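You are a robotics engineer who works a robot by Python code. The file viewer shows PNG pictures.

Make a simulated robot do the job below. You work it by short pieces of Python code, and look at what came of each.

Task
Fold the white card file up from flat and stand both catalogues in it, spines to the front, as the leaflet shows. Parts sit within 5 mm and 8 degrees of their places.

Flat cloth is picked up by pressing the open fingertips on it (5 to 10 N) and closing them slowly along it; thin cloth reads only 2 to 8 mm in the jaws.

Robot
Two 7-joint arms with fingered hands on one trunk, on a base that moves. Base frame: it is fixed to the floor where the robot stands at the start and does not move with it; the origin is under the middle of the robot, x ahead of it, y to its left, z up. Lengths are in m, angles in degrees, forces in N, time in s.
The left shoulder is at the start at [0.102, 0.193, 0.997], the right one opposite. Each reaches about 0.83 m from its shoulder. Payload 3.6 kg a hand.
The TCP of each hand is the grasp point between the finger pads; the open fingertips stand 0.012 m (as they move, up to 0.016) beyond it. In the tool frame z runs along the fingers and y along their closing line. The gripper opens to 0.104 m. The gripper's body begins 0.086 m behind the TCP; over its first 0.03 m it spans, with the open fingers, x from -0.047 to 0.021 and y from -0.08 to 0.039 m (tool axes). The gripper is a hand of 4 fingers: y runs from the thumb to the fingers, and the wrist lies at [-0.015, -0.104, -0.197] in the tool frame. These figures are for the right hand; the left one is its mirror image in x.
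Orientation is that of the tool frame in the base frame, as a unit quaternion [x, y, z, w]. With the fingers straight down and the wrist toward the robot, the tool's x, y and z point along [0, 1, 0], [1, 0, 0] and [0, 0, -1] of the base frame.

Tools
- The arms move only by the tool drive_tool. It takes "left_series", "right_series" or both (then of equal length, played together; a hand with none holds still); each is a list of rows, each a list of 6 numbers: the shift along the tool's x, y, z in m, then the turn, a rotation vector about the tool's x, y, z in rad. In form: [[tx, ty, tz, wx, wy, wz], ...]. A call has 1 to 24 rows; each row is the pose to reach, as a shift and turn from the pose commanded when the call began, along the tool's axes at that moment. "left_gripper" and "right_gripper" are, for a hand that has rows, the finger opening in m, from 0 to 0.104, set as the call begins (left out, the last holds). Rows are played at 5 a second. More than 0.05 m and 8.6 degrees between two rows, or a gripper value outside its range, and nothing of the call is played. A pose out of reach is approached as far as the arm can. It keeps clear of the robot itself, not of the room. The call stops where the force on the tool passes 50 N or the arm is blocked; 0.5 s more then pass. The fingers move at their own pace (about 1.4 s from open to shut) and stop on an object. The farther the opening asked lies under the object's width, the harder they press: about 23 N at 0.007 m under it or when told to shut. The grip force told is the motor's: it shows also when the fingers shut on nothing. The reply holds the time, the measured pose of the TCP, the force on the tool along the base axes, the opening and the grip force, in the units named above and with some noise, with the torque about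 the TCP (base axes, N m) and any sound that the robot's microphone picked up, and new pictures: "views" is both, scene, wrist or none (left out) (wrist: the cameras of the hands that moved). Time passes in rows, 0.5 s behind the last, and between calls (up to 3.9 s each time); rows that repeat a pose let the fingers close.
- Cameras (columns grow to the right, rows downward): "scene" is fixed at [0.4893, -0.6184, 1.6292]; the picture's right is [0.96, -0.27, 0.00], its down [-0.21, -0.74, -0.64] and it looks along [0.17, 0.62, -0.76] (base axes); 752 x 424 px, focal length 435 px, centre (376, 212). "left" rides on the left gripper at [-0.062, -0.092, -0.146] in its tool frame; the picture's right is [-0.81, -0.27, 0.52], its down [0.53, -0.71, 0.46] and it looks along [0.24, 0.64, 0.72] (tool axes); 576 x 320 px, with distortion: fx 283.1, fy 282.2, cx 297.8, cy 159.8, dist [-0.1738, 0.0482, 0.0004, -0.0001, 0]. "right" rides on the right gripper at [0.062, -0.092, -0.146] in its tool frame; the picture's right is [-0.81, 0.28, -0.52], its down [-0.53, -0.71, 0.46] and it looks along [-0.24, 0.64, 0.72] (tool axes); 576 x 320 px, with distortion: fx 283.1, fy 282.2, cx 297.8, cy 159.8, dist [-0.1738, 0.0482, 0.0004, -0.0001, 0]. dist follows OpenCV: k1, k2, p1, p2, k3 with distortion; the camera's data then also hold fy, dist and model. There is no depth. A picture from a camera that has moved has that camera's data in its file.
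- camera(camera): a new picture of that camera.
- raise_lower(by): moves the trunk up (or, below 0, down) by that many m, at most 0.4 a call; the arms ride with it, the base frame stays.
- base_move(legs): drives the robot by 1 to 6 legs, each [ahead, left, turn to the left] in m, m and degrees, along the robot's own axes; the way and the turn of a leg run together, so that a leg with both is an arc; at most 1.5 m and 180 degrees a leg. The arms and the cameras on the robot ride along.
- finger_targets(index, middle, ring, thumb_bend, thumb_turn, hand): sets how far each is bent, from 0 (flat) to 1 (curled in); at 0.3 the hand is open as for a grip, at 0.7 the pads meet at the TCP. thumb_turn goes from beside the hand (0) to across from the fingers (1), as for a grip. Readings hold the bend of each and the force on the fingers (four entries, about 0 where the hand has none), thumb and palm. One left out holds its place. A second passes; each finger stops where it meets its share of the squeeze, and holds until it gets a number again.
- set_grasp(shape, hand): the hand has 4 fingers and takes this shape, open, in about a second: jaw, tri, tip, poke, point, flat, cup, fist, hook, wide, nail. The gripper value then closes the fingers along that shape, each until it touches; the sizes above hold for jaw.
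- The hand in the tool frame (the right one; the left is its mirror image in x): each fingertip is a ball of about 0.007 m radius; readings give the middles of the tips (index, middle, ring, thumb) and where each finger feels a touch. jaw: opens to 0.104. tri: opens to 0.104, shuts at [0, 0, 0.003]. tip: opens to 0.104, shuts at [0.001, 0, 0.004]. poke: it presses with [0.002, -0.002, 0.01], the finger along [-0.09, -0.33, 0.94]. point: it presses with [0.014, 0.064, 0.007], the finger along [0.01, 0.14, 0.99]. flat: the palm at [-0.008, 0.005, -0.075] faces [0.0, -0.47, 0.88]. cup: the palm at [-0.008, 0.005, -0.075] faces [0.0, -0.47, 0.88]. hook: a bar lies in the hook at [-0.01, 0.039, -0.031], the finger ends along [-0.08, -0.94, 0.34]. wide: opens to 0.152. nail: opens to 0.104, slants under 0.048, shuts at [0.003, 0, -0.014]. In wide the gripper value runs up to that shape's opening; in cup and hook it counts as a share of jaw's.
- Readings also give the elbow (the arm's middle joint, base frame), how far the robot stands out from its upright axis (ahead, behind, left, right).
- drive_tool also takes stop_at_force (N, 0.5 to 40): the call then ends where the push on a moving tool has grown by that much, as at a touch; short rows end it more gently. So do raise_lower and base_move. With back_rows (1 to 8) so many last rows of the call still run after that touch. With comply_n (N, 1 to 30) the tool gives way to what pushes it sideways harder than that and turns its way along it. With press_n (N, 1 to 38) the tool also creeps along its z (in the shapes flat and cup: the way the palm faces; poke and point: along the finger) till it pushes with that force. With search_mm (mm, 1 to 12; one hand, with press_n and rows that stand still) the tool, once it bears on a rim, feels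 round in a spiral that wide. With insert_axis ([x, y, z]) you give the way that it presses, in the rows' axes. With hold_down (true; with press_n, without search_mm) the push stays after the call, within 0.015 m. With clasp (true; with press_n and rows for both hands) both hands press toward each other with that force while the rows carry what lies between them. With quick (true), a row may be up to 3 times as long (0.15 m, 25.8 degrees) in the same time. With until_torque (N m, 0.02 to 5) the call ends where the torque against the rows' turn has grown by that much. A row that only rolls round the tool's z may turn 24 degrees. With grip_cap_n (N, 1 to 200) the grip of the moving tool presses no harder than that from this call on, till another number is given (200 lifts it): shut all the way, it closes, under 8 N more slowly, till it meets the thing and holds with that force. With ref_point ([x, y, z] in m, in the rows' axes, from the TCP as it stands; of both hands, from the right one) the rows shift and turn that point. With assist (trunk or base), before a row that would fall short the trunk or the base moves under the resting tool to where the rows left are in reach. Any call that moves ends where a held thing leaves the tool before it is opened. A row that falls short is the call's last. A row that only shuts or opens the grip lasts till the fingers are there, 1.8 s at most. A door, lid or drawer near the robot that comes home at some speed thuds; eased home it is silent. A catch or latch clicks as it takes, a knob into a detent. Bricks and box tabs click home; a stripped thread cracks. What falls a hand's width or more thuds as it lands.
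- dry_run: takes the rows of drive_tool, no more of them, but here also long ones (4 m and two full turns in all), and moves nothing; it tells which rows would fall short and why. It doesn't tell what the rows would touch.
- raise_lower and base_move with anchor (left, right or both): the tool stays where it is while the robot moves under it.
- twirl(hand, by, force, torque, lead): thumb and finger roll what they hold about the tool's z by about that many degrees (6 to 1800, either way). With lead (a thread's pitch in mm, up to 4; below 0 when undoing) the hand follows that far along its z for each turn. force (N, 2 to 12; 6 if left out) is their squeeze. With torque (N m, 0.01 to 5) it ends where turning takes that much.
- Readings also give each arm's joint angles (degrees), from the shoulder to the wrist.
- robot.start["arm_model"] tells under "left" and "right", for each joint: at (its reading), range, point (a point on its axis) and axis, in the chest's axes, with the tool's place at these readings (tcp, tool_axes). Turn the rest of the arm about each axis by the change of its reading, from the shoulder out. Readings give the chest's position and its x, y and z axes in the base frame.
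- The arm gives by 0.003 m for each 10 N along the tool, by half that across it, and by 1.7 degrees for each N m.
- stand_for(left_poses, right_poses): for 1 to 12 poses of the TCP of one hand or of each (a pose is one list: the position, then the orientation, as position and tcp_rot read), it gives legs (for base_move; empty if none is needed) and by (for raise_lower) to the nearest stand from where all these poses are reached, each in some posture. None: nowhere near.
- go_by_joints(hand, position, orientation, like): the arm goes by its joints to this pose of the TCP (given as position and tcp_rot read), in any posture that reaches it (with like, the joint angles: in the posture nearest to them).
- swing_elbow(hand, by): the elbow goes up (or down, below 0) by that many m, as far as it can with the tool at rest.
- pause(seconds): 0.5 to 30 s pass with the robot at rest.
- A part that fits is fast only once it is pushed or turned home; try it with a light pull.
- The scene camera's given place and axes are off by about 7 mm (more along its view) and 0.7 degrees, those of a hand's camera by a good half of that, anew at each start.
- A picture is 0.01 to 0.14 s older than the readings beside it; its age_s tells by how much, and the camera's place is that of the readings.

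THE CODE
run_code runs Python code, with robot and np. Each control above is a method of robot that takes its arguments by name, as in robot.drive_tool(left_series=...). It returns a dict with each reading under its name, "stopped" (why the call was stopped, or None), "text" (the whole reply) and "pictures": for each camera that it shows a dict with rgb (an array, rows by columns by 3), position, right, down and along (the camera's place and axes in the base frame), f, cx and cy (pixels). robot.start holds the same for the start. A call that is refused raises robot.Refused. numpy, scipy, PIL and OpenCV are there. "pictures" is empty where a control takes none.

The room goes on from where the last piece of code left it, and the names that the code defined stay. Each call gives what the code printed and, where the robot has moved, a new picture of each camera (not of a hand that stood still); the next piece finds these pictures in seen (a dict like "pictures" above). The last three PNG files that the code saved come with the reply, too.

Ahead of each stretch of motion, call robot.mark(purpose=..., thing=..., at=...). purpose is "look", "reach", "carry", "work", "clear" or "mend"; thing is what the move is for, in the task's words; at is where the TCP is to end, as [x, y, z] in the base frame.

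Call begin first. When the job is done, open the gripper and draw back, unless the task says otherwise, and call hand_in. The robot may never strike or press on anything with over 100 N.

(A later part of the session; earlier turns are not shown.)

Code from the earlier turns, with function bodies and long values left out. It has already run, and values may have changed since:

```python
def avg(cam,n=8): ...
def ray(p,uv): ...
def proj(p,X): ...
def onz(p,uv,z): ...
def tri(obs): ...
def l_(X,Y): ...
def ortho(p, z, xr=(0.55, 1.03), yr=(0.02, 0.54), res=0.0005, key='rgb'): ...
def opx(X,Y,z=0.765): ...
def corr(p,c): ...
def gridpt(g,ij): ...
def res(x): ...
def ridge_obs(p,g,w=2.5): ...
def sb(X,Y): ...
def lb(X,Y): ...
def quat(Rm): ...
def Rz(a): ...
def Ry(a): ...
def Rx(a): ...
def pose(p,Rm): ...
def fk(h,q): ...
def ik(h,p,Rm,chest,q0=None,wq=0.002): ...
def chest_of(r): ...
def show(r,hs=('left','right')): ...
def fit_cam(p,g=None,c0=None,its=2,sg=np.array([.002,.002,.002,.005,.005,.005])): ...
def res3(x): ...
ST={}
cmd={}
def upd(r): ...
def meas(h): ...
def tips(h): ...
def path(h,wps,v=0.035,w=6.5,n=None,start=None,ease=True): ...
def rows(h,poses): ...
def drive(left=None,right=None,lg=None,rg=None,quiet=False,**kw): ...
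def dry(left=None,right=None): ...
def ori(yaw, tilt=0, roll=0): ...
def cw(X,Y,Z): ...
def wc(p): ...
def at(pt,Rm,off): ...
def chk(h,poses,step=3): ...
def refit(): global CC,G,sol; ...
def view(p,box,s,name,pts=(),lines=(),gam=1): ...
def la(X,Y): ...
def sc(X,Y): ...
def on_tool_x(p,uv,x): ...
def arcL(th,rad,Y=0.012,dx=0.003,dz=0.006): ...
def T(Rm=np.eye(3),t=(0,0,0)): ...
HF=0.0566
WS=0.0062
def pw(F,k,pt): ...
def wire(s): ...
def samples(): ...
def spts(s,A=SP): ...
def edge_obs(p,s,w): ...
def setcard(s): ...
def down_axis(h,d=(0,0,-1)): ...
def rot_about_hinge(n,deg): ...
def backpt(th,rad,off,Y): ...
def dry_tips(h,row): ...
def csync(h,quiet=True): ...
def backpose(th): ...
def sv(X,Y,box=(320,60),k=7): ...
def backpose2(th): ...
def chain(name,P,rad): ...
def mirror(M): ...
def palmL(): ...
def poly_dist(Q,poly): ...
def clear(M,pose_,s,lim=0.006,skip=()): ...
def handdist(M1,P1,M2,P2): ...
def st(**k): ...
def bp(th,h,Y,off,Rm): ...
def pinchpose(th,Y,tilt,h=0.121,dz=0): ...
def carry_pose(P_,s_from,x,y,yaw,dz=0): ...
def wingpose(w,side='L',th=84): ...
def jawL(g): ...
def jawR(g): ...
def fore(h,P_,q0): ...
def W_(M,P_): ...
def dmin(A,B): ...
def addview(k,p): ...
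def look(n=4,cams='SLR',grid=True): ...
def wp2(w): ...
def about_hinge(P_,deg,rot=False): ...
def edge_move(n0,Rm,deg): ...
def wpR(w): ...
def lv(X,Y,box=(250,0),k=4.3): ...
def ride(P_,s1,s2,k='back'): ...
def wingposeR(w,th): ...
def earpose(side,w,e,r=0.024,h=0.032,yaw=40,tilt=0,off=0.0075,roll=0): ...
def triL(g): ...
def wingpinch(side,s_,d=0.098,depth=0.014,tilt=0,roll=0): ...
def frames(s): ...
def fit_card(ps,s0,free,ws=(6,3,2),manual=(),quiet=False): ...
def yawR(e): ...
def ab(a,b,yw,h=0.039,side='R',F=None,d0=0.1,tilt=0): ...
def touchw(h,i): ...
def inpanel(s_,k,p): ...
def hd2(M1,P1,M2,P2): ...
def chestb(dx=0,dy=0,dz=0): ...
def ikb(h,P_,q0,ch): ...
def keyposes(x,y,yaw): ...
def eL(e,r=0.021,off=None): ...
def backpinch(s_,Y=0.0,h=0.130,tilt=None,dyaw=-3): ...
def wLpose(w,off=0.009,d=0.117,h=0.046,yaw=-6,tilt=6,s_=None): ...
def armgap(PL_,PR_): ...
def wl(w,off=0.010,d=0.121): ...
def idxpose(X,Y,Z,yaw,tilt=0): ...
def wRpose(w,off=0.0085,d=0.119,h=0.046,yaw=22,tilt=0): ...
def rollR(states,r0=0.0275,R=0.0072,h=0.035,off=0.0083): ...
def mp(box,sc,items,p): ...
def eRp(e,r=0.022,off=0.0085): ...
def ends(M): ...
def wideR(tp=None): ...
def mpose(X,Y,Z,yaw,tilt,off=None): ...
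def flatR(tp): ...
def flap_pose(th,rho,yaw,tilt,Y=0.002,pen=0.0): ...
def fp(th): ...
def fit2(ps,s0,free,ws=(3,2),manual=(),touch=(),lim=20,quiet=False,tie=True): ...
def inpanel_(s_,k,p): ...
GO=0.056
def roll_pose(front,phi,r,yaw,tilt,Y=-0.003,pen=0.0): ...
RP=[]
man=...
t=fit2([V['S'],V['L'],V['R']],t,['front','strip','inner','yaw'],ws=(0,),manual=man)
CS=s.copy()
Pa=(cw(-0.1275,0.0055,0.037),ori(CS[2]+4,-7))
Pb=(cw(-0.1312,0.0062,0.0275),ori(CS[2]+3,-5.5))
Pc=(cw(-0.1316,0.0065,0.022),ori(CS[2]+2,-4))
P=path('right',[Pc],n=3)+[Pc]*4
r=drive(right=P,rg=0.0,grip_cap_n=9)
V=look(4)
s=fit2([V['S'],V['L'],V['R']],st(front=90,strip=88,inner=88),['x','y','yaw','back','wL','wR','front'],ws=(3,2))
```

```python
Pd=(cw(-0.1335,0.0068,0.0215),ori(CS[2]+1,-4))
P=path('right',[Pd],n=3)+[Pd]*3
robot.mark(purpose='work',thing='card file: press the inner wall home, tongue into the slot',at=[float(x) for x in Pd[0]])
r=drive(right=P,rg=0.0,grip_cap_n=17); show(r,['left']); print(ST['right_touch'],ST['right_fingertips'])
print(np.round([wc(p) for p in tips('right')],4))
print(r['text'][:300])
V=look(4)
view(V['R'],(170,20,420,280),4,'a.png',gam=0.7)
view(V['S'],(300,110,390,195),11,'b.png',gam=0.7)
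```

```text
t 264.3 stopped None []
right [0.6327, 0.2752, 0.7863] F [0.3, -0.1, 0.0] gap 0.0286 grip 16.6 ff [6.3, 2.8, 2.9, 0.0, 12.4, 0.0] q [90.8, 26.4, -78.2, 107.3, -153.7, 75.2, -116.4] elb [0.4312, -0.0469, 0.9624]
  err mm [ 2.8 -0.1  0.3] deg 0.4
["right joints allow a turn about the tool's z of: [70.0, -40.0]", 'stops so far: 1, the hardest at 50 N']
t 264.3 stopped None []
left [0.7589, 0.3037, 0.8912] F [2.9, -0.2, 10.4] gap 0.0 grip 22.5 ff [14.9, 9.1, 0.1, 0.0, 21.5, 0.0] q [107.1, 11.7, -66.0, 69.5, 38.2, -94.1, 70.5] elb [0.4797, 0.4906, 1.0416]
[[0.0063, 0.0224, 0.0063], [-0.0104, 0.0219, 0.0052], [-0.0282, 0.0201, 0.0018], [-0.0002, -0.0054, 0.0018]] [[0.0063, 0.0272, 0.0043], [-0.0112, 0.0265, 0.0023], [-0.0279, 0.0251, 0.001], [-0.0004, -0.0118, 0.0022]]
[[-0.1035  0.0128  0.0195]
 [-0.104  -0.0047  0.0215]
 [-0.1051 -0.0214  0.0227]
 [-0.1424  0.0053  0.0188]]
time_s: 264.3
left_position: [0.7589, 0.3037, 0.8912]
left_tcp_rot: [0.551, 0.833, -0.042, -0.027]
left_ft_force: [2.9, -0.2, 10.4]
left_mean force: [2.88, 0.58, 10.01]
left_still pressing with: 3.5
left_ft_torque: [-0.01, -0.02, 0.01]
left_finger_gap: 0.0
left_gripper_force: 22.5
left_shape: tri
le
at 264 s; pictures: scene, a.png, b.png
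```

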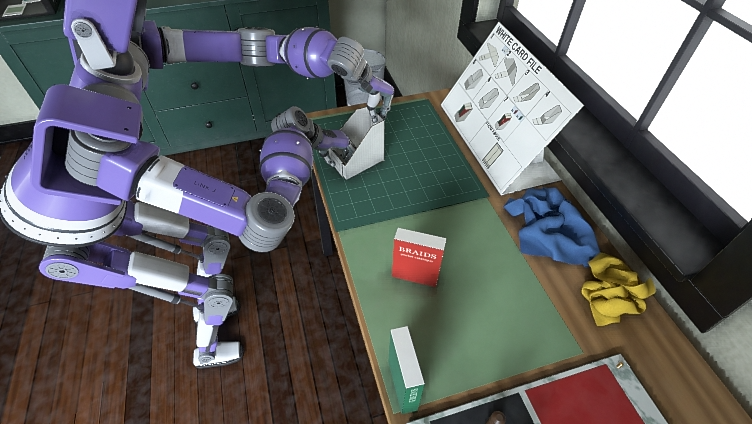

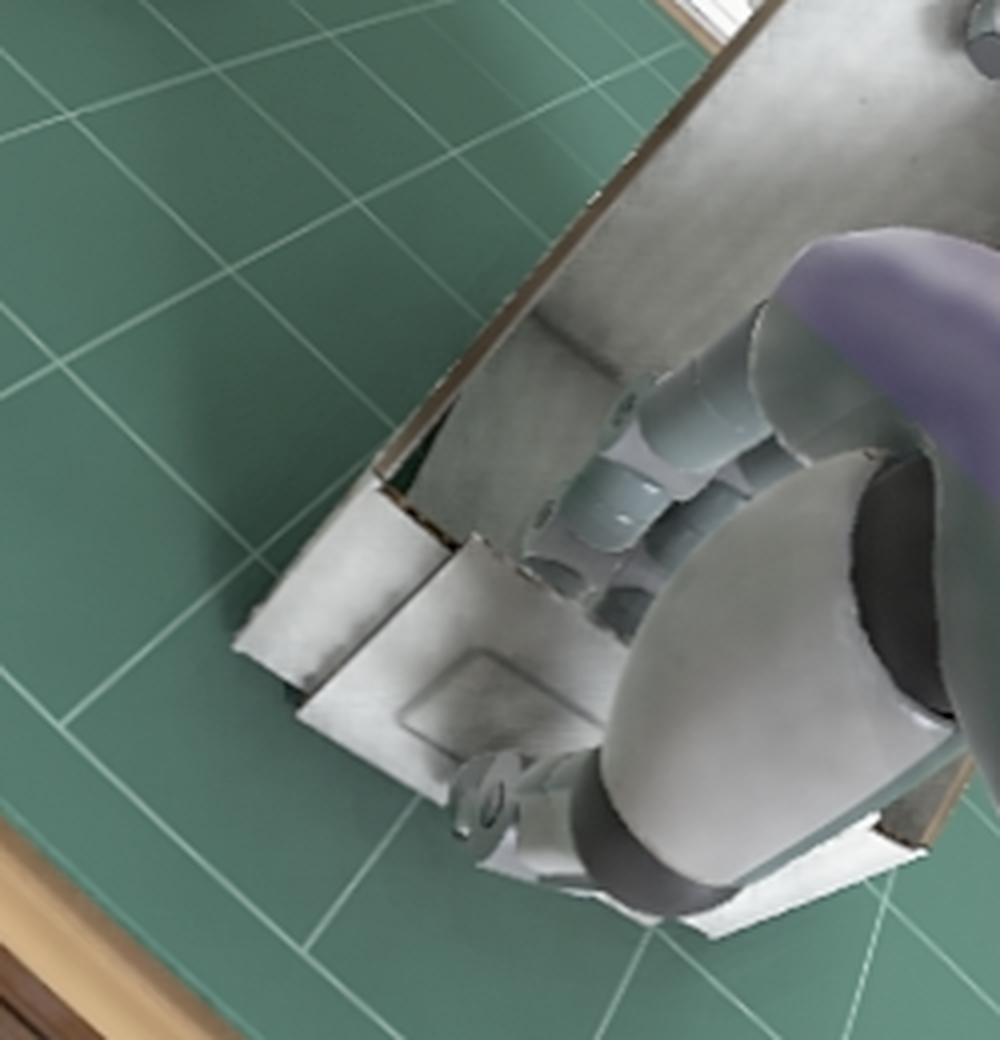

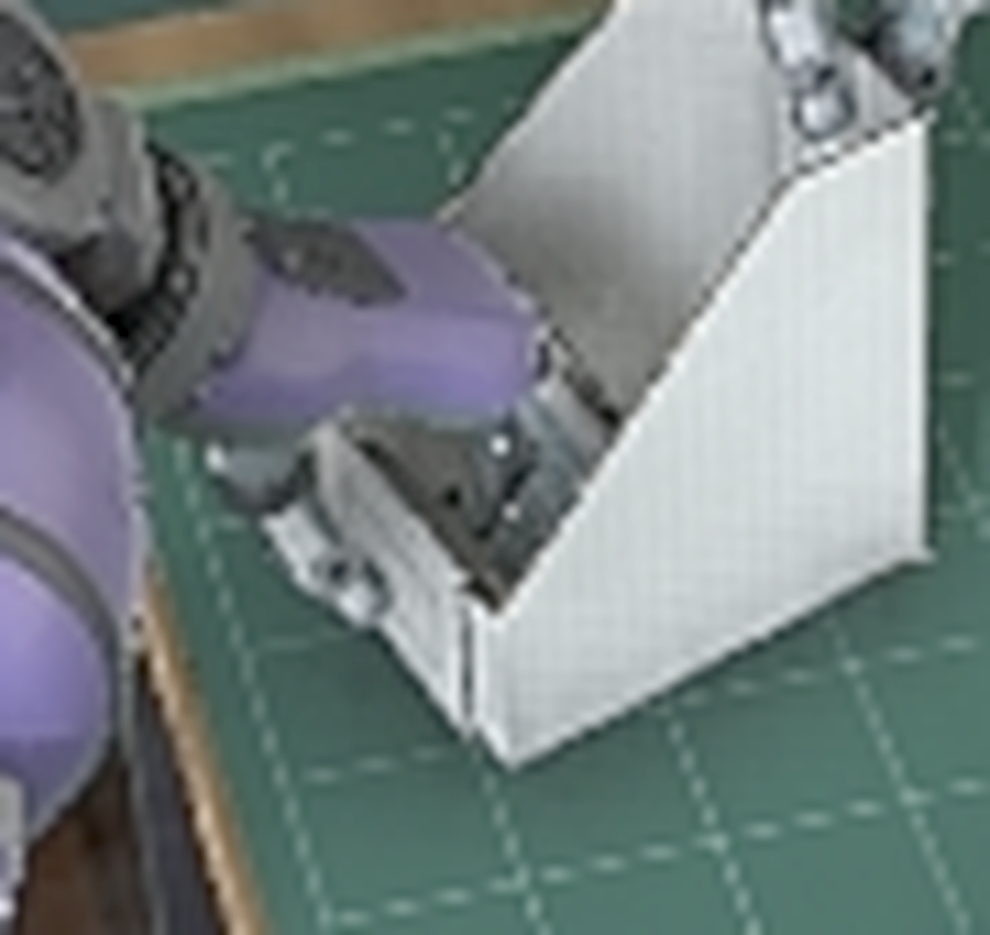

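```python
V=look(12)
man=mp((170,20),4,[('front',(-HF,0.0384,-0.001),(473,536)),('front',(0,0.0384,-0.001),(296,715))],V['R'])+mp((300,110),11,[('front',(-HF,-0.0384,0),(465,577)),('front',(0,-0.0384,0),(468,733))],V['S'])
t=fit2([V['S'],V['L'],V['R']],st(front=92,strip=110,inner=45),['x','y','yaw','back','wL','wR','front'],ws=(2,1.5),manual=man,lim=10,tie=False)
s=t.copy()
for a,b in((128,28),(110,46),(90,66),(78,78)):
    t[9]=a;t[10]=b; F=frames(t)
    print(a,b,[inpanel(t,'inner',touchw('right',i)) for i in range(3)],'tongue',inpanel(t,'floor',pw(F,'inner',(-0.0556,0,0))))
print(inpanel(t,'front',touchw('right',3)))
def prof(t,Y):
    F=frames(t); return [pw(F,'front',(0,Y,0)),pw(F,'front',(-HF,Y,0)),pw(F,'strip',(-WS,Y,0)),pw(F,'inner',(-0.0526,Y*0.93,0))]
t1=s.copy(); t1[9:11]=(128,28); t2=s.copy(); t2[9:11]=(78,78)
view(V['R'],(255,125,330,185),14,'a.png',gam=0.7)
view(V['R'],(255,125,330,185),14,'b.png',gam=0.7,lines=[prof(t1,0.034),prof(t2,0.034)])
view(V['S'],(325,138,360,180),24,'c.png',gam=0.6)
```

```text
fit {'x': 0.7597, 'y': 0.3026, 'yaw': 14.4, 'back': 90.9, 'wL': 82.5, 'wR': 84.1, 'front': 92.2} [270, 167, 159] med 0.23
128 28 [array([-41.1,  12.1,  -5.3]), array([-40.1,  -4.6,  -5.7]), array([-36.5, -22.4,  -5.6])] tongue [-106.8   -0.     0.9]
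110 46 [array([-42.3,  12.1,  -3.8]), array([-41.3,  -4.6,  -4.2]), array([-37.6, -22.4,  -4.1])] tongue [-105.8    0.     2.6]
90 66 [array([-44.1,  12.1,  -2.6]), array([-43. ,  -4.6,  -3. ]), array([-39.4, -22.4,  -2.9])] tongue [-105.4    0.     4.7]
78 78 [array([-45.3,  12.1,  -2.2]), array([-44.3,  -4.6,  -2.6]), array([-40.7, -22.4,  -2.5])] tongue [-105.5    0.     6. ]
[-18.8   4.7  -1.4]
at 264 s; pictures: a.png, b.png, c.png
```

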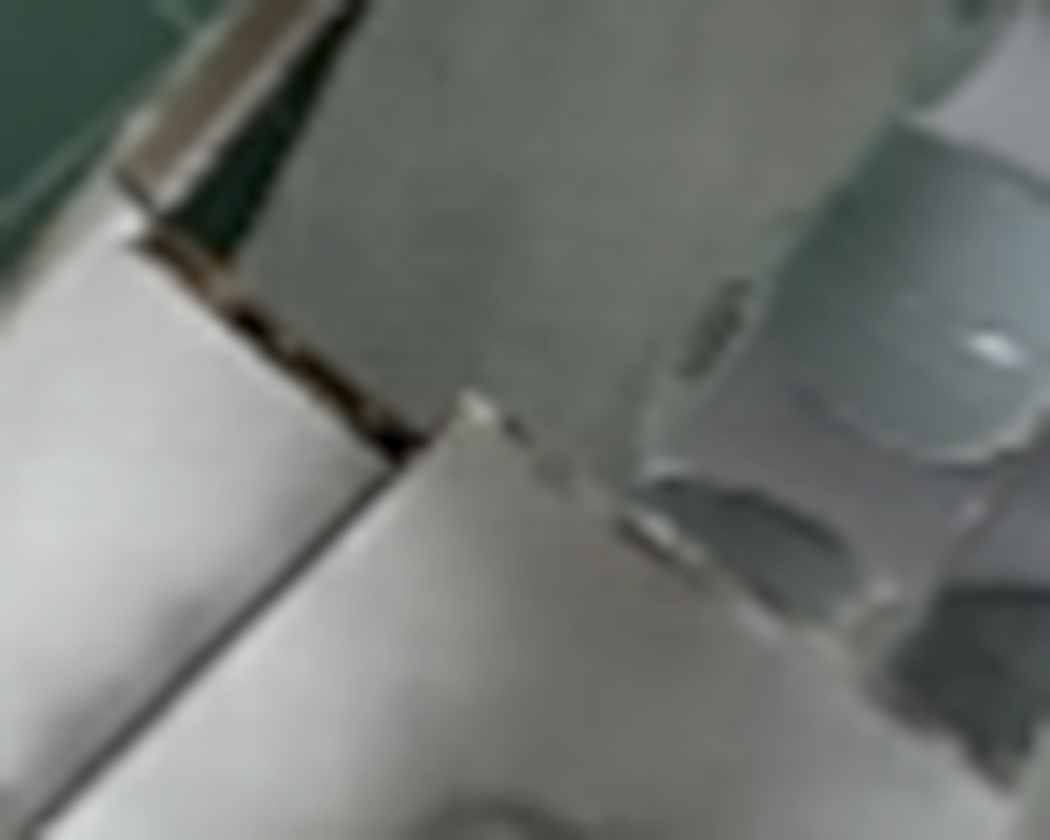

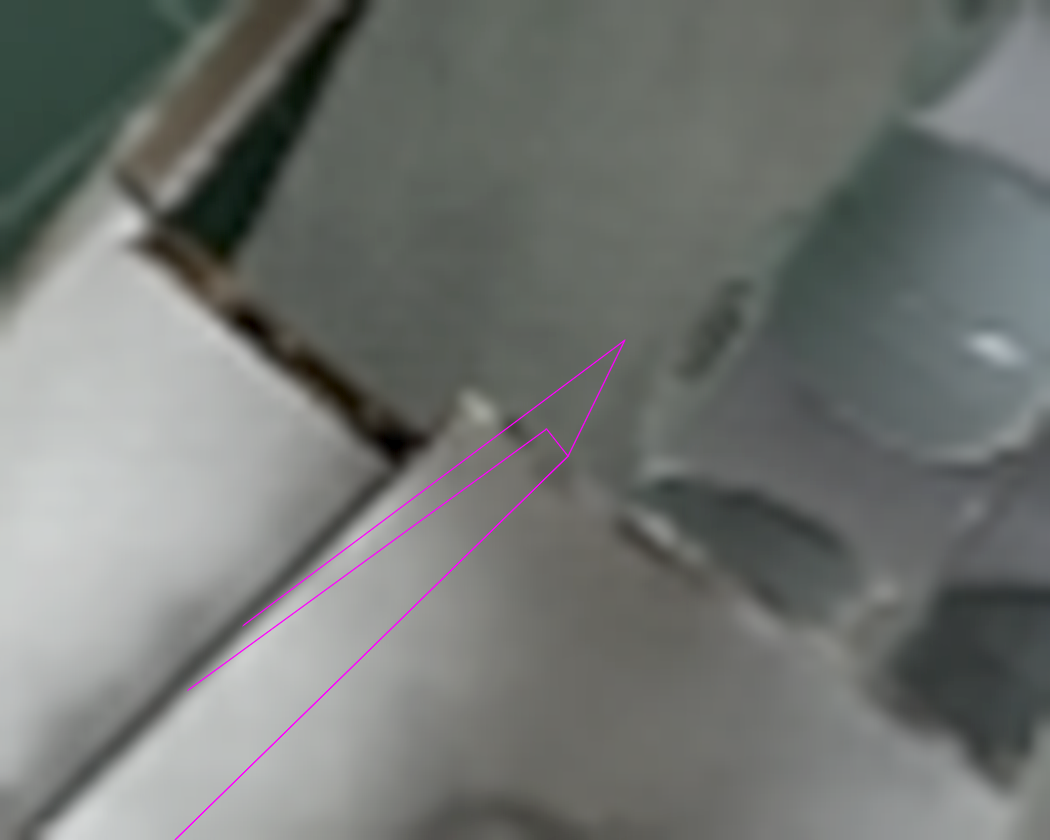

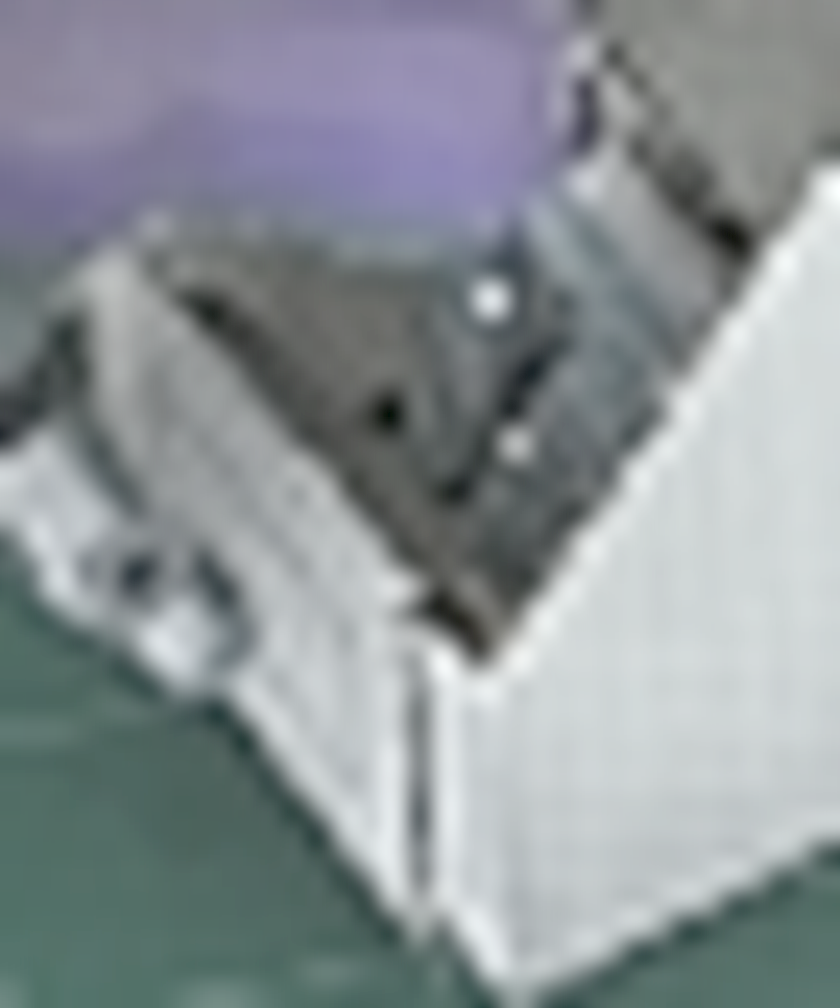

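```python
CS=s.copy(); CS[2]=14.9; CS[9:11]=(128,26); setcard(CS)
csync('right',quiet=False); print('tcp',np.round(wc(cmd['right'][0]),4),np.round(wc(meas('right')[0]),4))
c=wc(cmd['right'][0])
Pe=(cw(c[0]+0.001,c[1],0.0140),ori(CS[2]+1,-1))
P=[cmd['right']]+path('right',[Pe],n=4)
robot.mark(purpose='work',thing='card file: press the inner wall home, tongue into the slot',at=[float(x) for x in Pe[0]])
r=drive(right=P,rg=0.0,grip_cap_n=3); show(r,['left']); print(ST['right_touch'],ST['right_fingertips'])
print(np.round([wc(p) for p in tips('right')],4))
```

```text
right cmd-meas mm [-2.2  0.1 -0. ] deg [ 0.15  0.19 -0.28]
tcp [-0.1319  0.0069  0.0218] [-0.1298  0.0062  0.0218]
t 265.6 stopped None []
right [0.6338, 0.276, 0.7839] F [-0.9, -0.5, 8.5] gap 0.0305 grip 3.2 ff [2.0, 0.9, 2.6, 0.0, 3.7, 0.1] q [91.6, 25.3, -77.9, 104.7, -150.5, 75.7, -117.9] elb [0.4318, -0.0433, 0.9692]
  err mm [2.4 0.4 5.4] deg 0.7
["right joints allow a turn about the tool's z of: [70.0, -40.0]", 'stops so far: 1, the hardest at 50 N']
t 265.6 stopped None []
left [0.7595, 0.3031, 0.8908] F [2.9, 1.5, 9.2] gap 0.0 grip 22.6 ff [15.4, 9.7, 0.0, 0.1, 21.1, 0.0] q [107.1, 11.6, -66.0, 69.3, 38.1, -94.0, 70.5] elb [0.4802, 0.4855, 1.0397]
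[[0.0059, 0.0229, 0.0063], [-0.0113, 0.0223, 0.0062], [-0.028, 0.02, 0.0021], [-0.0002, -0.0084, 0.0032]] [[0.0059, 0.0276, 0.0043], [-0.0105, 0.028, 0.0038], [-0.0268, 0.0245, 0.0001], [0.0007, -0.0144, 0.0024]]
[[-0.1009  0.0131  0.0159]
 [-0.1002 -0.0033  0.0164]
 [-0.1035 -0.0196  0.0201]
 [-0.1429  0.0071  0.0166]]
at 266 s; pictures: scene
```

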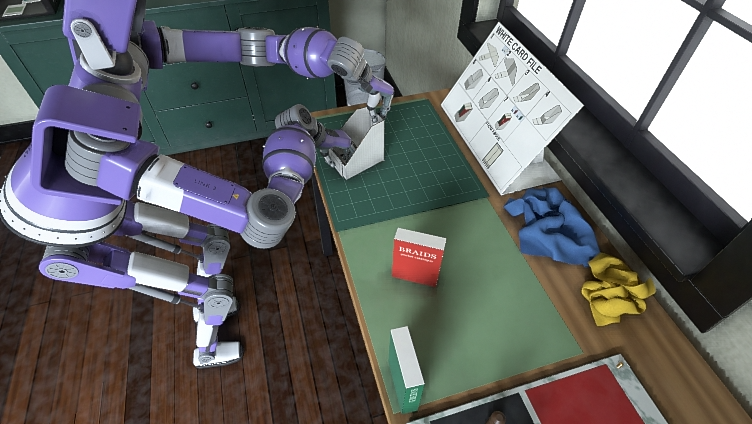

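```python
csync('right')
Pe=(cw(-0.1312,0.0069,0.0165),ori(CS[2]+1,-1))
r=drive(right=[Pe]*2,rg=0.043,grip_cap_n=25); print(np.round([wc(p) for p in tips('right')],4),ST['right_fingertips'])
```

```text
t 266.5 stopped None []
right [0.6322, 0.2759, 0.7817] F [0.8, 0.1, 1.9] gap 0.0375 grip 0.1 ff [0.5, 0.3, 0.6, 0.1, 0.0, 0.0] q [91.5, 25.2, -78.0, 104.8, -150.6, 76.0, -117.7] elb [0.4316, -0.0406, 0.964]
  err mm [1.  0.4 0.7] deg 0.3
["right joints allow a turn about the tool's z of: [70.0, -40.0]", 'stops so far: 1, the hardest at 50 N']
[[-0.0979  0.0138  0.0137]
 [-0.0975 -0.0032  0.0139]
 [-0.101  -0.0193  0.0178]
 [-0.1481  0.0058  0.0135]] [[0.0063, 0.0322, 0.0041], [-0.0107, 0.0324, 0.004], [-0.0268, 0.0287, 0.0001], [-0.0009, -0.0181, 0.0033]]
at 267 s; pictures: scene, right
```

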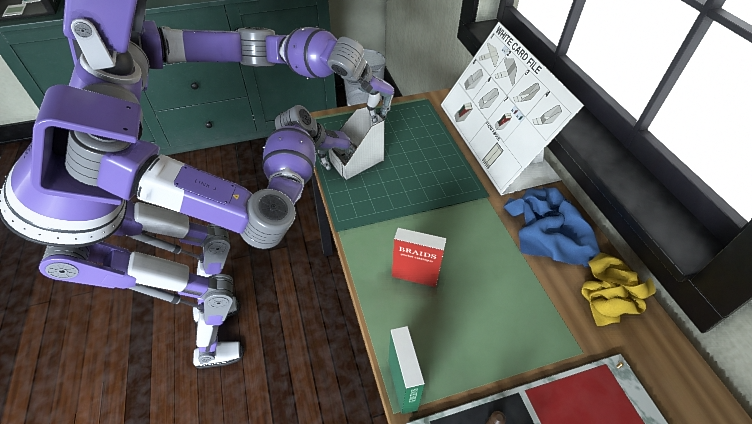

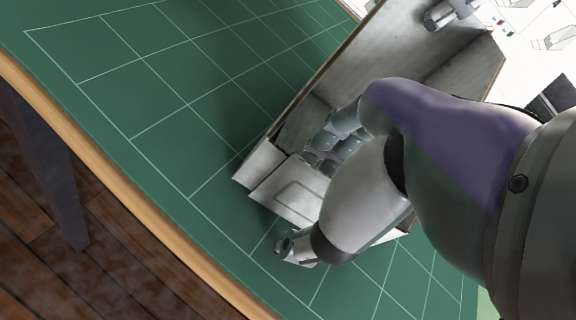

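```python
TH=np.array([0,-0.012,0.002]); th0=Pe[0]+Pe[1]@TH
P=[Pe]*3+[at(th0+np.array([0,0,0.0008])*u,ori(CS[2]+1,-1-8*u),TH) for u in np.linspace(0,1,6)[1:]]
P+=[P[-1]]*2
robot.mark(purpose='work',thing='card file: press the inner wall home, tongue into the slot',at=[float(x) for x in P[-1][0]])
r=drive(right=P,rg=0.0,grip_cap_n=25); show(r,['left']); print(ST['right_touch'],ST['right_fingertips'])
print(np.round([wc(p) for p in tips('right')],4)); print([l for l in r['text'].split('\n') if 'sound' in l or 'click' in l])
V=look(6)
view(V['R'],(170,20,420,280),4,'a.png',gam=0.7)
view(V['S'],(300,110,390,195),11,'b.png',gam=0.7)
```

```text
t 272.3 stopped None []
right [0.6288, 0.2764, 0.7821] F [-4.0, -0.1, -1.9] gap 0.0303 grip 23.0 ff [7.0, 2.7, 2.0, 0.0, 17.3, 0.0] q [88.6, 27.7, -79.5, 109.8, -161.0, 73.4, -113.0] elb [0.4214, -0.051, 0.9528]
  err mm [-2.   1.  -1.3] deg 0.4
["right joints allow a turn about the tool's z of: [90.0, -50.0]", 'stops so far: 1, the hardest at 50 N']
t 272.3 stopped None []
left [0.7598, 0.3033, 0.8907] F [4.2, 0.5, 9.6] gap 0.0 grip 22.8 ff [15.2, 9.9, 0.0, 0.0, 21.2, 0.0] q [107.0, 11.6, -65.9, 69.5, 38.0, -94.1, 70.4] elb [0.4818, 0.4903, 1.0378]
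[[0.0057, 0.0254, 0.0062], [-0.0111, 0.0254, 0.0059], [-0.028, 0.0227, 0.0013], [0.0, -0.0049, 0.003]] [[0.0061, 0.029, 0.0036], [-0.0108, 0.0297, 0.0041], [-0.0281, 0.0274, -0.0005], [0.0009, -0.0101, 0.002]]
[[-0.1042  0.0151  0.0185]
 [-0.1031 -0.0018  0.0181]
 [-0.1056 -0.0191  0.0222]
 [-0.143   0.0091  0.0141]]
[]
at 272 s; pictures: scene, right, a.png, b.png
```

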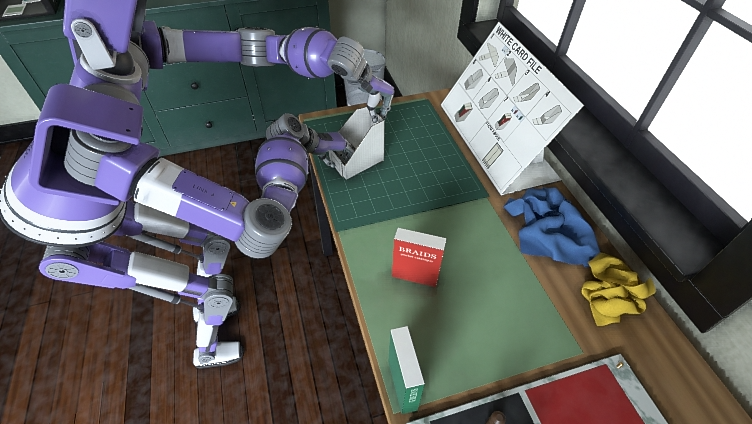

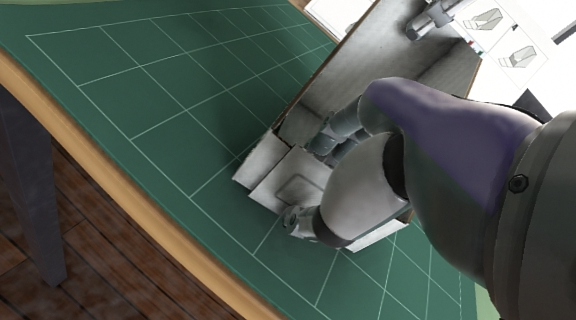

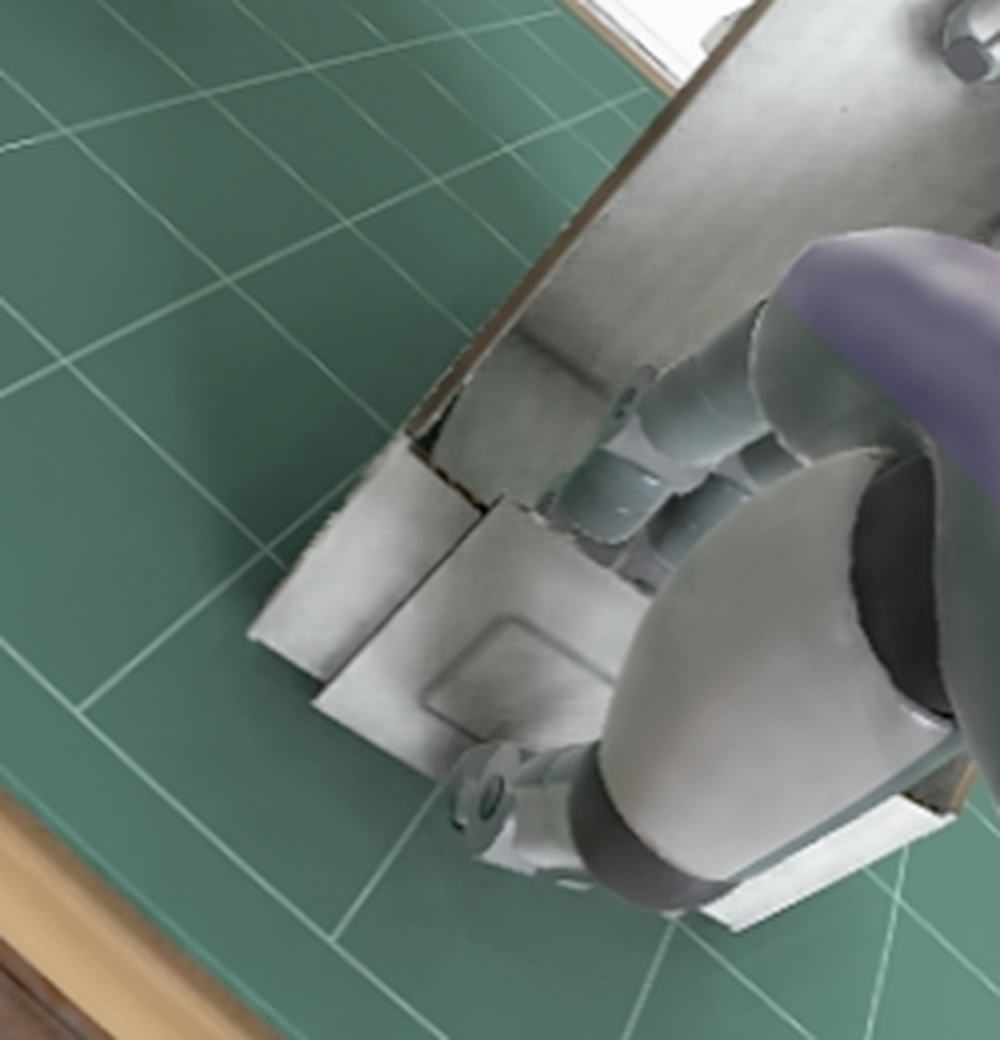

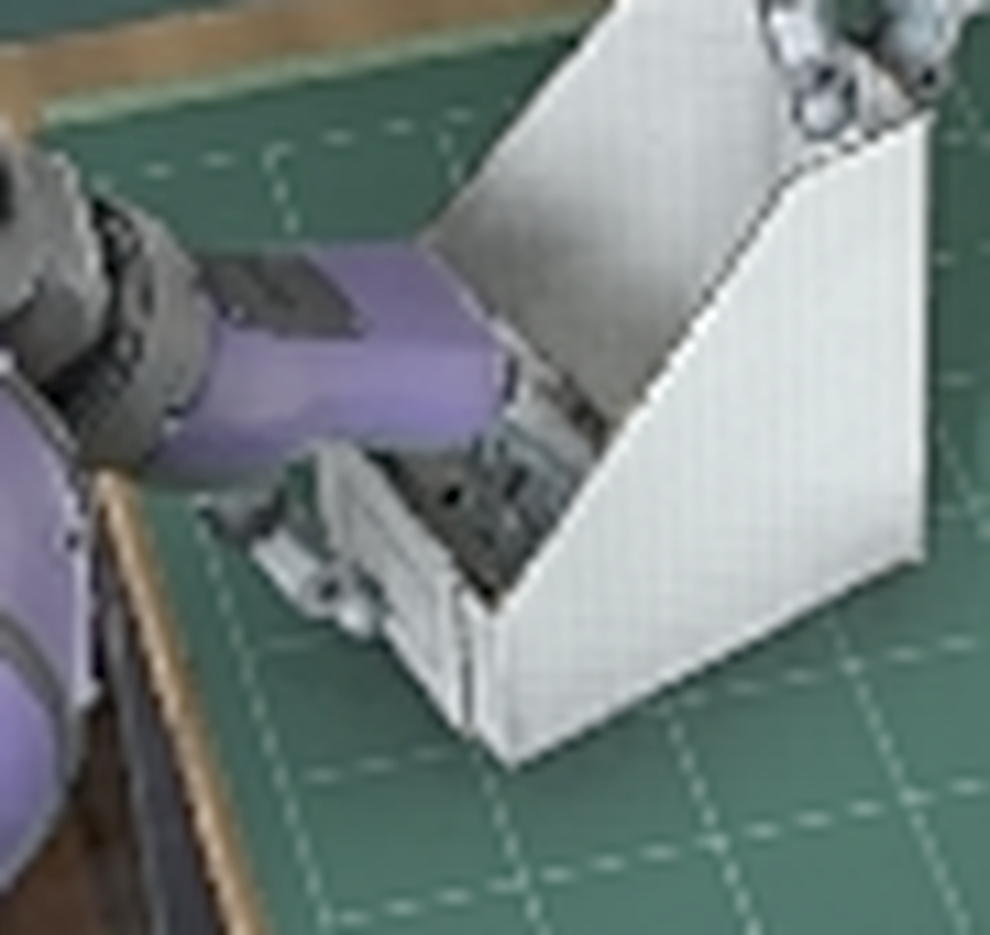

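```python
csync('left',quiet=False); csync('right',quiet=False)
dX=Rz(CS[2])@np.array([1,0,0]); dY=Rz(CS[2])@np.array([0,1,0]); UP=np.array([0,0,1.])
pl,Rl=cmd['left']; pr,Rr=cmd['right']
L_=[(pl+u*(0.002*dX-0.0015*UP),Rl) for u in (0.4,0.8,1,1,1,1,1,1)]
R_=[(pr-u*0.006*dX,Rr) for u in (0.1,0.3,0.5,0.7,0.85,1,1,1)]
robot.mark(purpose='work',thing='card file: press the inner wall home, tongue into the slot',at=[float(x) for x in R_[-1][0]])
r=drive(left=L_,right=R_,stop_at_force=18)
def rep():
    print('FL',np.round([np.array(ST['left_ft_force'])@a for a in (dX,dY,UP)],1),'FR',np.round([np.array(ST['right_ft_force'])@a for a in (dX,dY,UP)],1),'ff',ST['right_finger forces'],'gap',ST['right_finger_gap'])
    print(np.round([wc(p) for p in tips('right')],4).tolist(),ST['right_fingertips']); print([l for l in r['text'].split('\n') if 'sound' in l or 'click' in l or 'heard' in l])
rep()
```

```text
left cmd-meas mm [-3.2 -0.7 -5.4] deg [-0.06  0.71 -0.02]
right cmd-meas mm [ 2.1 -1.   1.2] deg [-0.08 -0.25 -0.24]
t 274.2 stopped None []
left [0.7599, 0.3018, 0.8904] F [1.5, 0.3, 13.8] gap 0.0 grip 23.3 ff [15.5, 8.8, 0.0, 0.0, 22.9, 0.1] q [107.1, 11.4, -65.8, 68.8, 38.0, -93.9, 70.2] elb [0.4799, 0.4904, 1.0401]
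right [0.6277, 0.2745, 0.7833] F [5.7, 1.0, -1.4] gap 0.0306 grip 23.0 ff [9.9, 5.9, 3.9, 0.1, 15.8, 0.1] q [88.4, 28.3, -79.6, 110.9, -161.7, 73.8, -112.8] elb [0.4213, -0.056, 0.9543]
  err mm [ 1.4 -1.3  6.6] deg 0.7
  err mm [2.6 0.6 0. ] deg 0.3
["left joints allow a turn about the tool's z of: [100.0, -40.0]", "right joints allow a turn about the tool's z of: [90.0, -50.0]", 'stops so far: 1, the hardest at 50 N']
FL [ 1.5 -0.1 13.8] FR [ 5.8 -0.5 -1.4] ff [9.9, 5.9, 3.9, 0.1, 15.8, 0.1] gap 0.0306
[[-0.1045, 0.0129, 0.0204], [-0.1032, -0.0032, 0.0199], [-0.1058, -0.0203, 0.0235], [-0.1425, 0.0063, 0.0169]] [[0.0054, 0.0303, 0.0033], [-0.0107, 0.0312, 0.0039], [-0.0278, 0.0288, 0.0], [-0.0004, -0.0079, 0.0007]]
[]
at 274 s; pictures: scene
```

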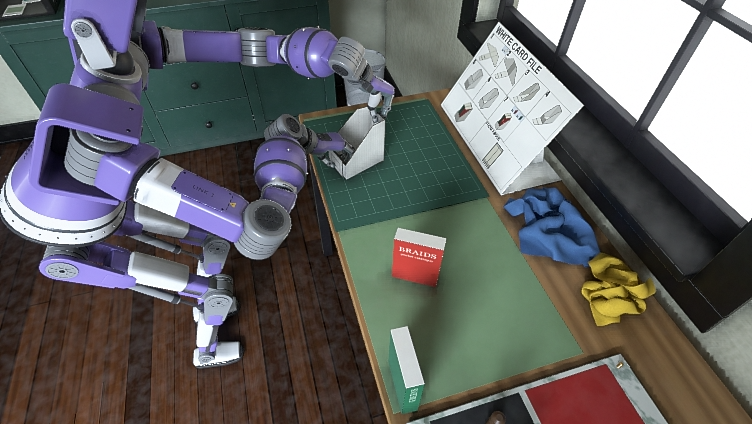

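```python
V=look(12)
t=fit2([V['S'],V['L'],V['R']],st(front=92),['x','y','yaw','back','wL','wR','front','pitch'],ws=(2,1.5),lim=4,tie=False)
s=t.copy()
t1=s.copy(); t1[9:11]=(128,26); t2=s.copy(); t2[9:11]=(92,62)
def band(t):
    F=frames(t); return [pw(F,'strip',q) for q in [(0,0.034),(-WS,0.034),(-WS,-0.034),(0,-0.034),(0,0.034)]]
view(V['R'],(265,115,345,180),13,'a.png',gam=0.8)
view(V['R'],(265,115,345,180),13,'b.png',gam=0.8,lines=[band(t1),band(t2)])
view(V['R'],(215,100,425,270),5,'c.png',gam=0.8,lines=wire(t1))
```

```text
fit {'x': 0.7567, 'y': 0.3021, 'yaw': 19.2, 'back': 92.5, 'wL': 78.5, 'wR': 87.4, 'front': 88.0, 'pitch': 2.9} [285, 167, 163] med 0.31
at 274 s; pictures: a.png, b.png, c.png
```

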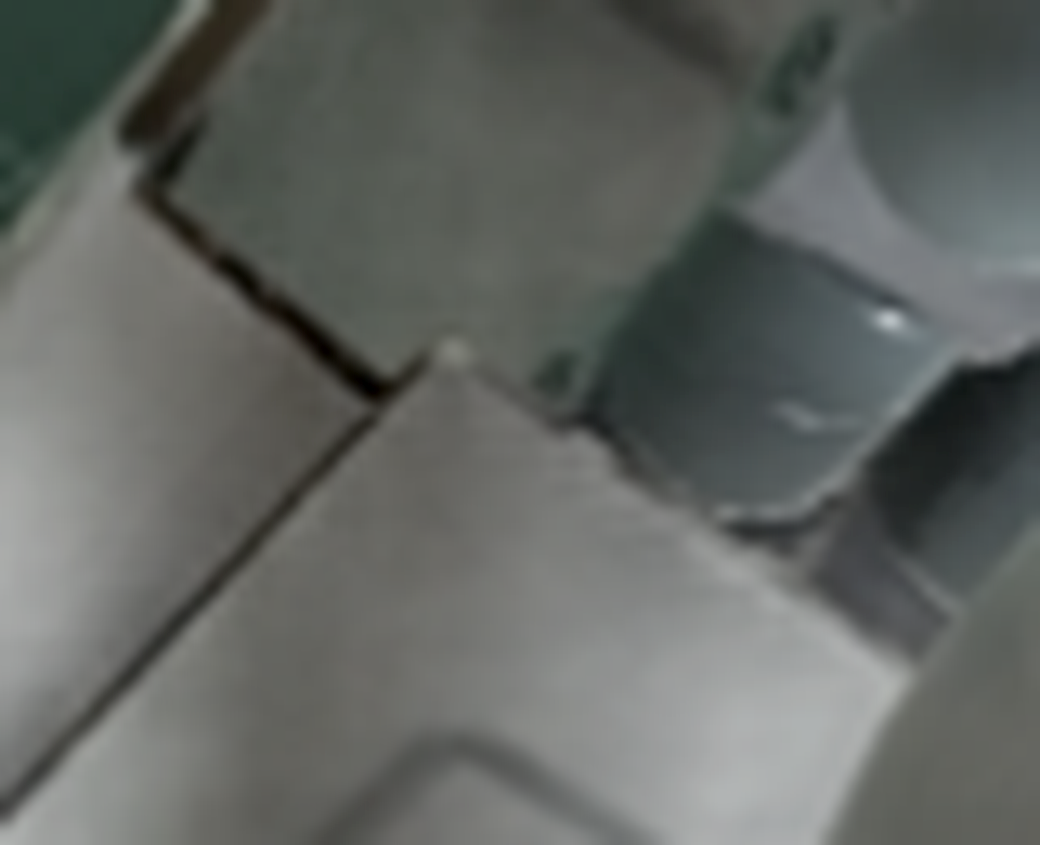

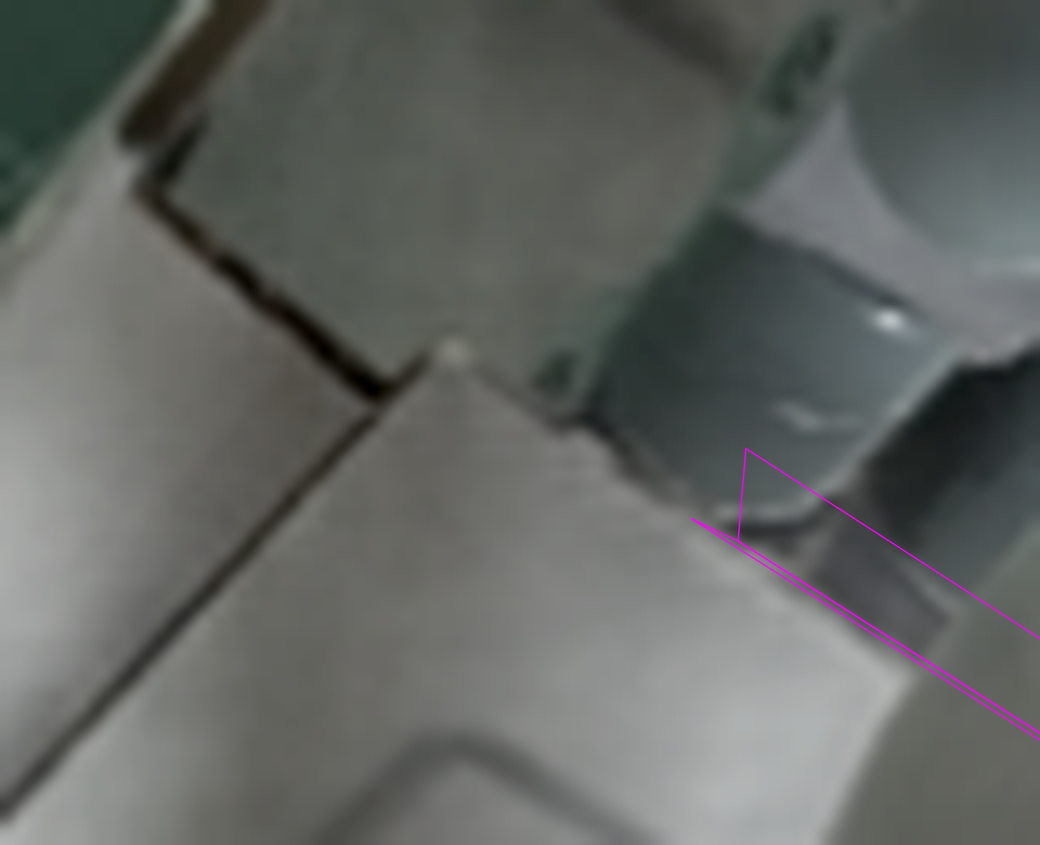

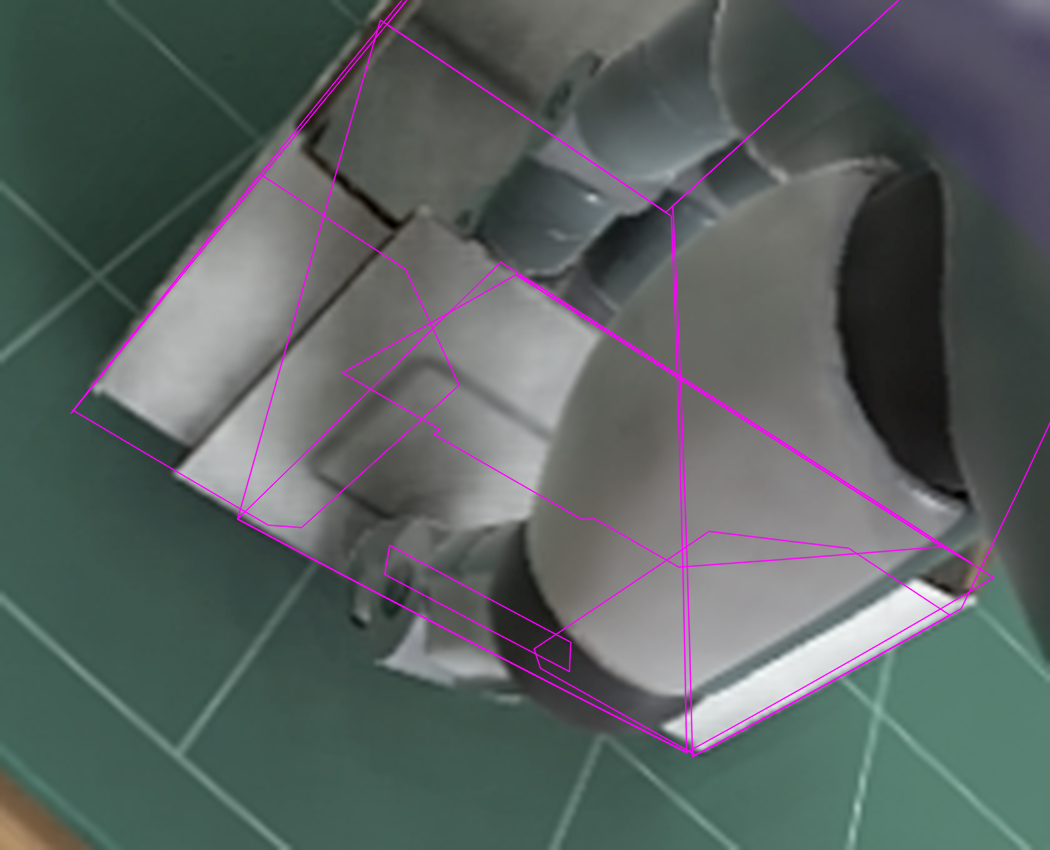

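```python
man=mp((215,100),5,[('front',(-HF,0.0384,-0.001),(422,208)),('front',(0,0.0384,-0.001),(175,474)),('wL',(0.0539,0.1317,0),(297,135)),('wL',(0.0023,0.1317,-0.001),(93,390)),('wR',(0.0539,-0.1317,-0.001),(975,600)),('wR',(0.0023,-0.1317,-0.001),(700,750))],V['R'])
t=st(front=90,x=0.759,y=0.302)
t=fit2([V['S'],V['L'],V['R']],t,['x','y','yaw','wL','wR','front','pitch'],ws=(0,),manual=man,lim=6,tie=False)
s=fit2([V['S'],V['L'],V['R']],t,['x','y','yaw','back','wL','wR','front','pitch'],ws=(1.5,1.5),manual=man,lim=3,tie=False)
view(V['R'],(215,100,425,270),5,'c.png',gam=0.8,lines=wire(s))
CS=s.copy(); setcard(CS); print(np.round([wc(p) for p in tips('right')],4),inpanel(s,'front',tips('right')[3]))
```

```text
fit {'x': 0.7579, 'y': 0.3043, 'yaw': 16.0, 'wL': 83.2, 'wR': 83.7, 'front': 88.7, 'pitch': 2.1} [0, 0, 0] med 0.51
fit {'x': 0.7585, 'y': 0.3028, 'yaw': 15.6, 'back': 90.5, 'wL': 82.4, 'wR': 83.7, 'front': 91.7, 'pitch': 1.2} [281, 167, 184] med 0.32
[[-0.1032  0.0136  0.0204]
 [-0.1021 -0.0025  0.0199]
 [-0.1049 -0.0196  0.0235]
 [-0.1413  0.0074  0.0169]] [-12.8   7.4  -7.6]
at 274 s; pictures: c.png
```

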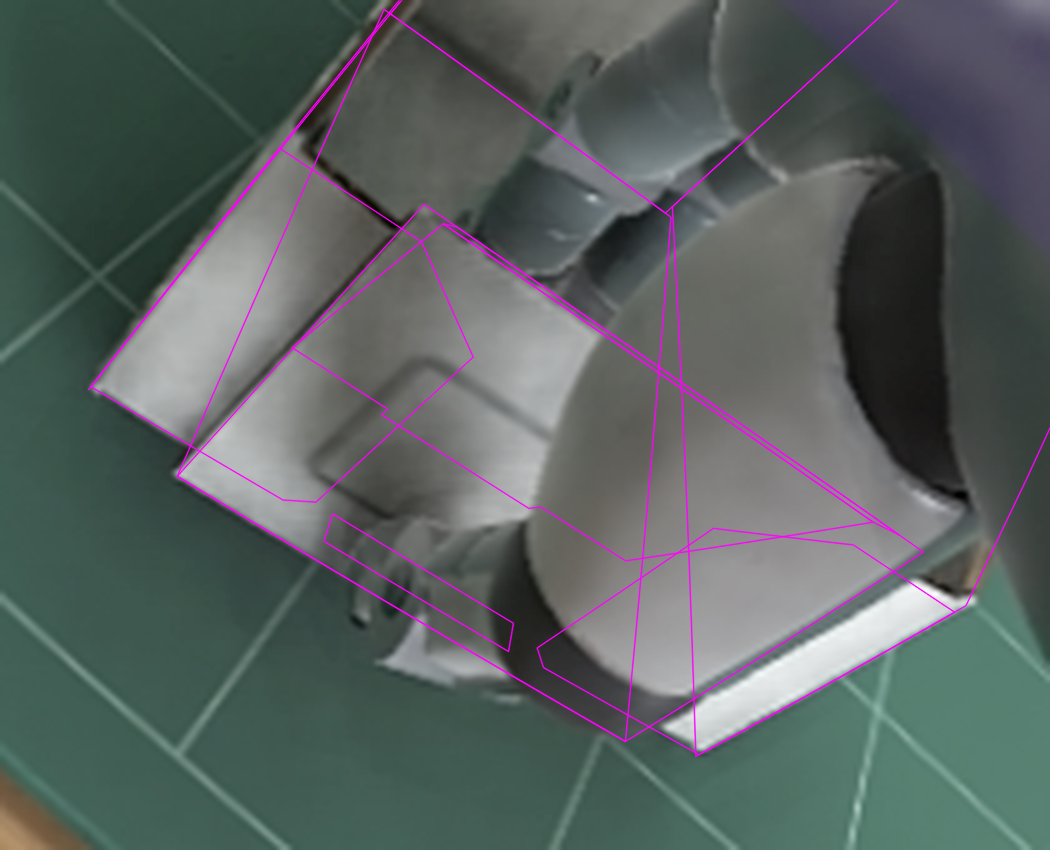

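```python
CS[12]=0; setcard(CS); dX=Rz(CS[2])@np.array([1,0,0]); dY=Rz(CS[2])@np.array([0,1,0])
csync('right'); c=wc(cmd['right'][0]); print(c)
H0=(cw(-0.1165,0.0075,0.0145),ori(CS[2]+0.5,-1))
P=[(cw(-0.131,0.007,c[2]),ori(CS[2]+0.3,-8.5)),(cw(-0.128,0.007,0.0175),ori(CS[2]+0.4,-6)),(cw(-0.124,0.0072,0.0155),ori(CS[2]+0.5,-3.5)),(cw(-0.1195,0.0075,0.0146),ori(CS[2]+0.5,-1.8)),H0,H0]
print(armgap(meas('left'),H0)); chk('right',P,5)
robot.mark(purpose='mend',thing="card file: fingers behind the inner wall's end, to fold the strip's second crease",at=[float(x) for x in H0[0]])
r=drive(right=P,rg=0.060,grip_cap_n=25); rep()
print([None if touchw('right',i) is None else np.round(wc(touchw('right',i)),4) for i in range(4)],ST['right_touch'])
V=look(10)
s=fit2([V['S'],V['L'],V['R']],st(front=88,strip=112,inner=22),['x','y','yaw','back','wL','wR','front','pitch'],ws=(1.5,1.5),lim=3,tie=False)
view(V['R'],(215,80,385,230),6,'a.png',gam=0.8)
view(V['R'],(215,80,385,230),6,'c.png',gam=0.8,lines=wire(s),pts=tips('right'))
view(V['S'],(318,130,368,180),18,'b.png',gam=0.6)
```

```text
[-0.13669694  0.00834479  0.01847389]
31
right 0 [0.63  0.274 0.783] [  89.   28.  -79.  110. -160.   73. -113.] 0.0 elb [ 0.42 -0.05  0.96] wr [0.51 0.22 0.96]
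right 5 [0.644 0.279 0.779] [  92.   24.  -78.  101. -149.   74. -119.] 0.0 elb [ 0.44 -0.03  0.97] wr [0.54 0.23 0.97]
t 275.8 stopped None []
right [0.644, 0.2787, 0.7819] F [-1.5, -0.5, -0.8] gap 0.0656 grip 0.1 ff [0.0, 0.1, 0.0, 0.0, 0.7, 0.1] q [92.2, 24.3, -78.1, 101.5, -149.7, 73.7, -119.0] elb [0.4379, -0.035, 0.9671]
  err mm [-0.3 -0.   2.9] deg 0.5
["right joints allow a turn about the tool's z of: [60.0, -40.0]", 'stops so far: 1, the hardest at 50 N']
FL [ 0.4  0.8 13.4] FR [-1.6 -0.1 -0.8] ff [0.0, 0.1, 0.0, 0.0, 0.7, 0.1] gap 0.0656
[[-0.0763, 0.0145, 0.014], [-0.0755, -0.0043, 0.0142], [-0.0794, -0.0199, 0.0183], [-0.1585, 0.0071, 0.0144]] [[0.0065, 0.0405, 0.0044], [-0.0123, 0.041, 0.0042], [-0.0279, 0.037, 0.0], [0.0001, -0.0418, 0.002]]
[]
[None, None, None, array([-0.1546,  0.0079,  0.0545])] [None, None, None, [0.0009, -0.0369, -0.038]]
fit {'x': 0.7601, 'y': 0.304, 'yaw': 16.5, 'back': 89.3, 'wL': 81.1, 'wR': 83.8, 'front': 85.0, 'pitch': -1.1} [254, 171, 179] med 0.4
at 276 s; pictures: scene, right, a.png, c.png, b.png
```

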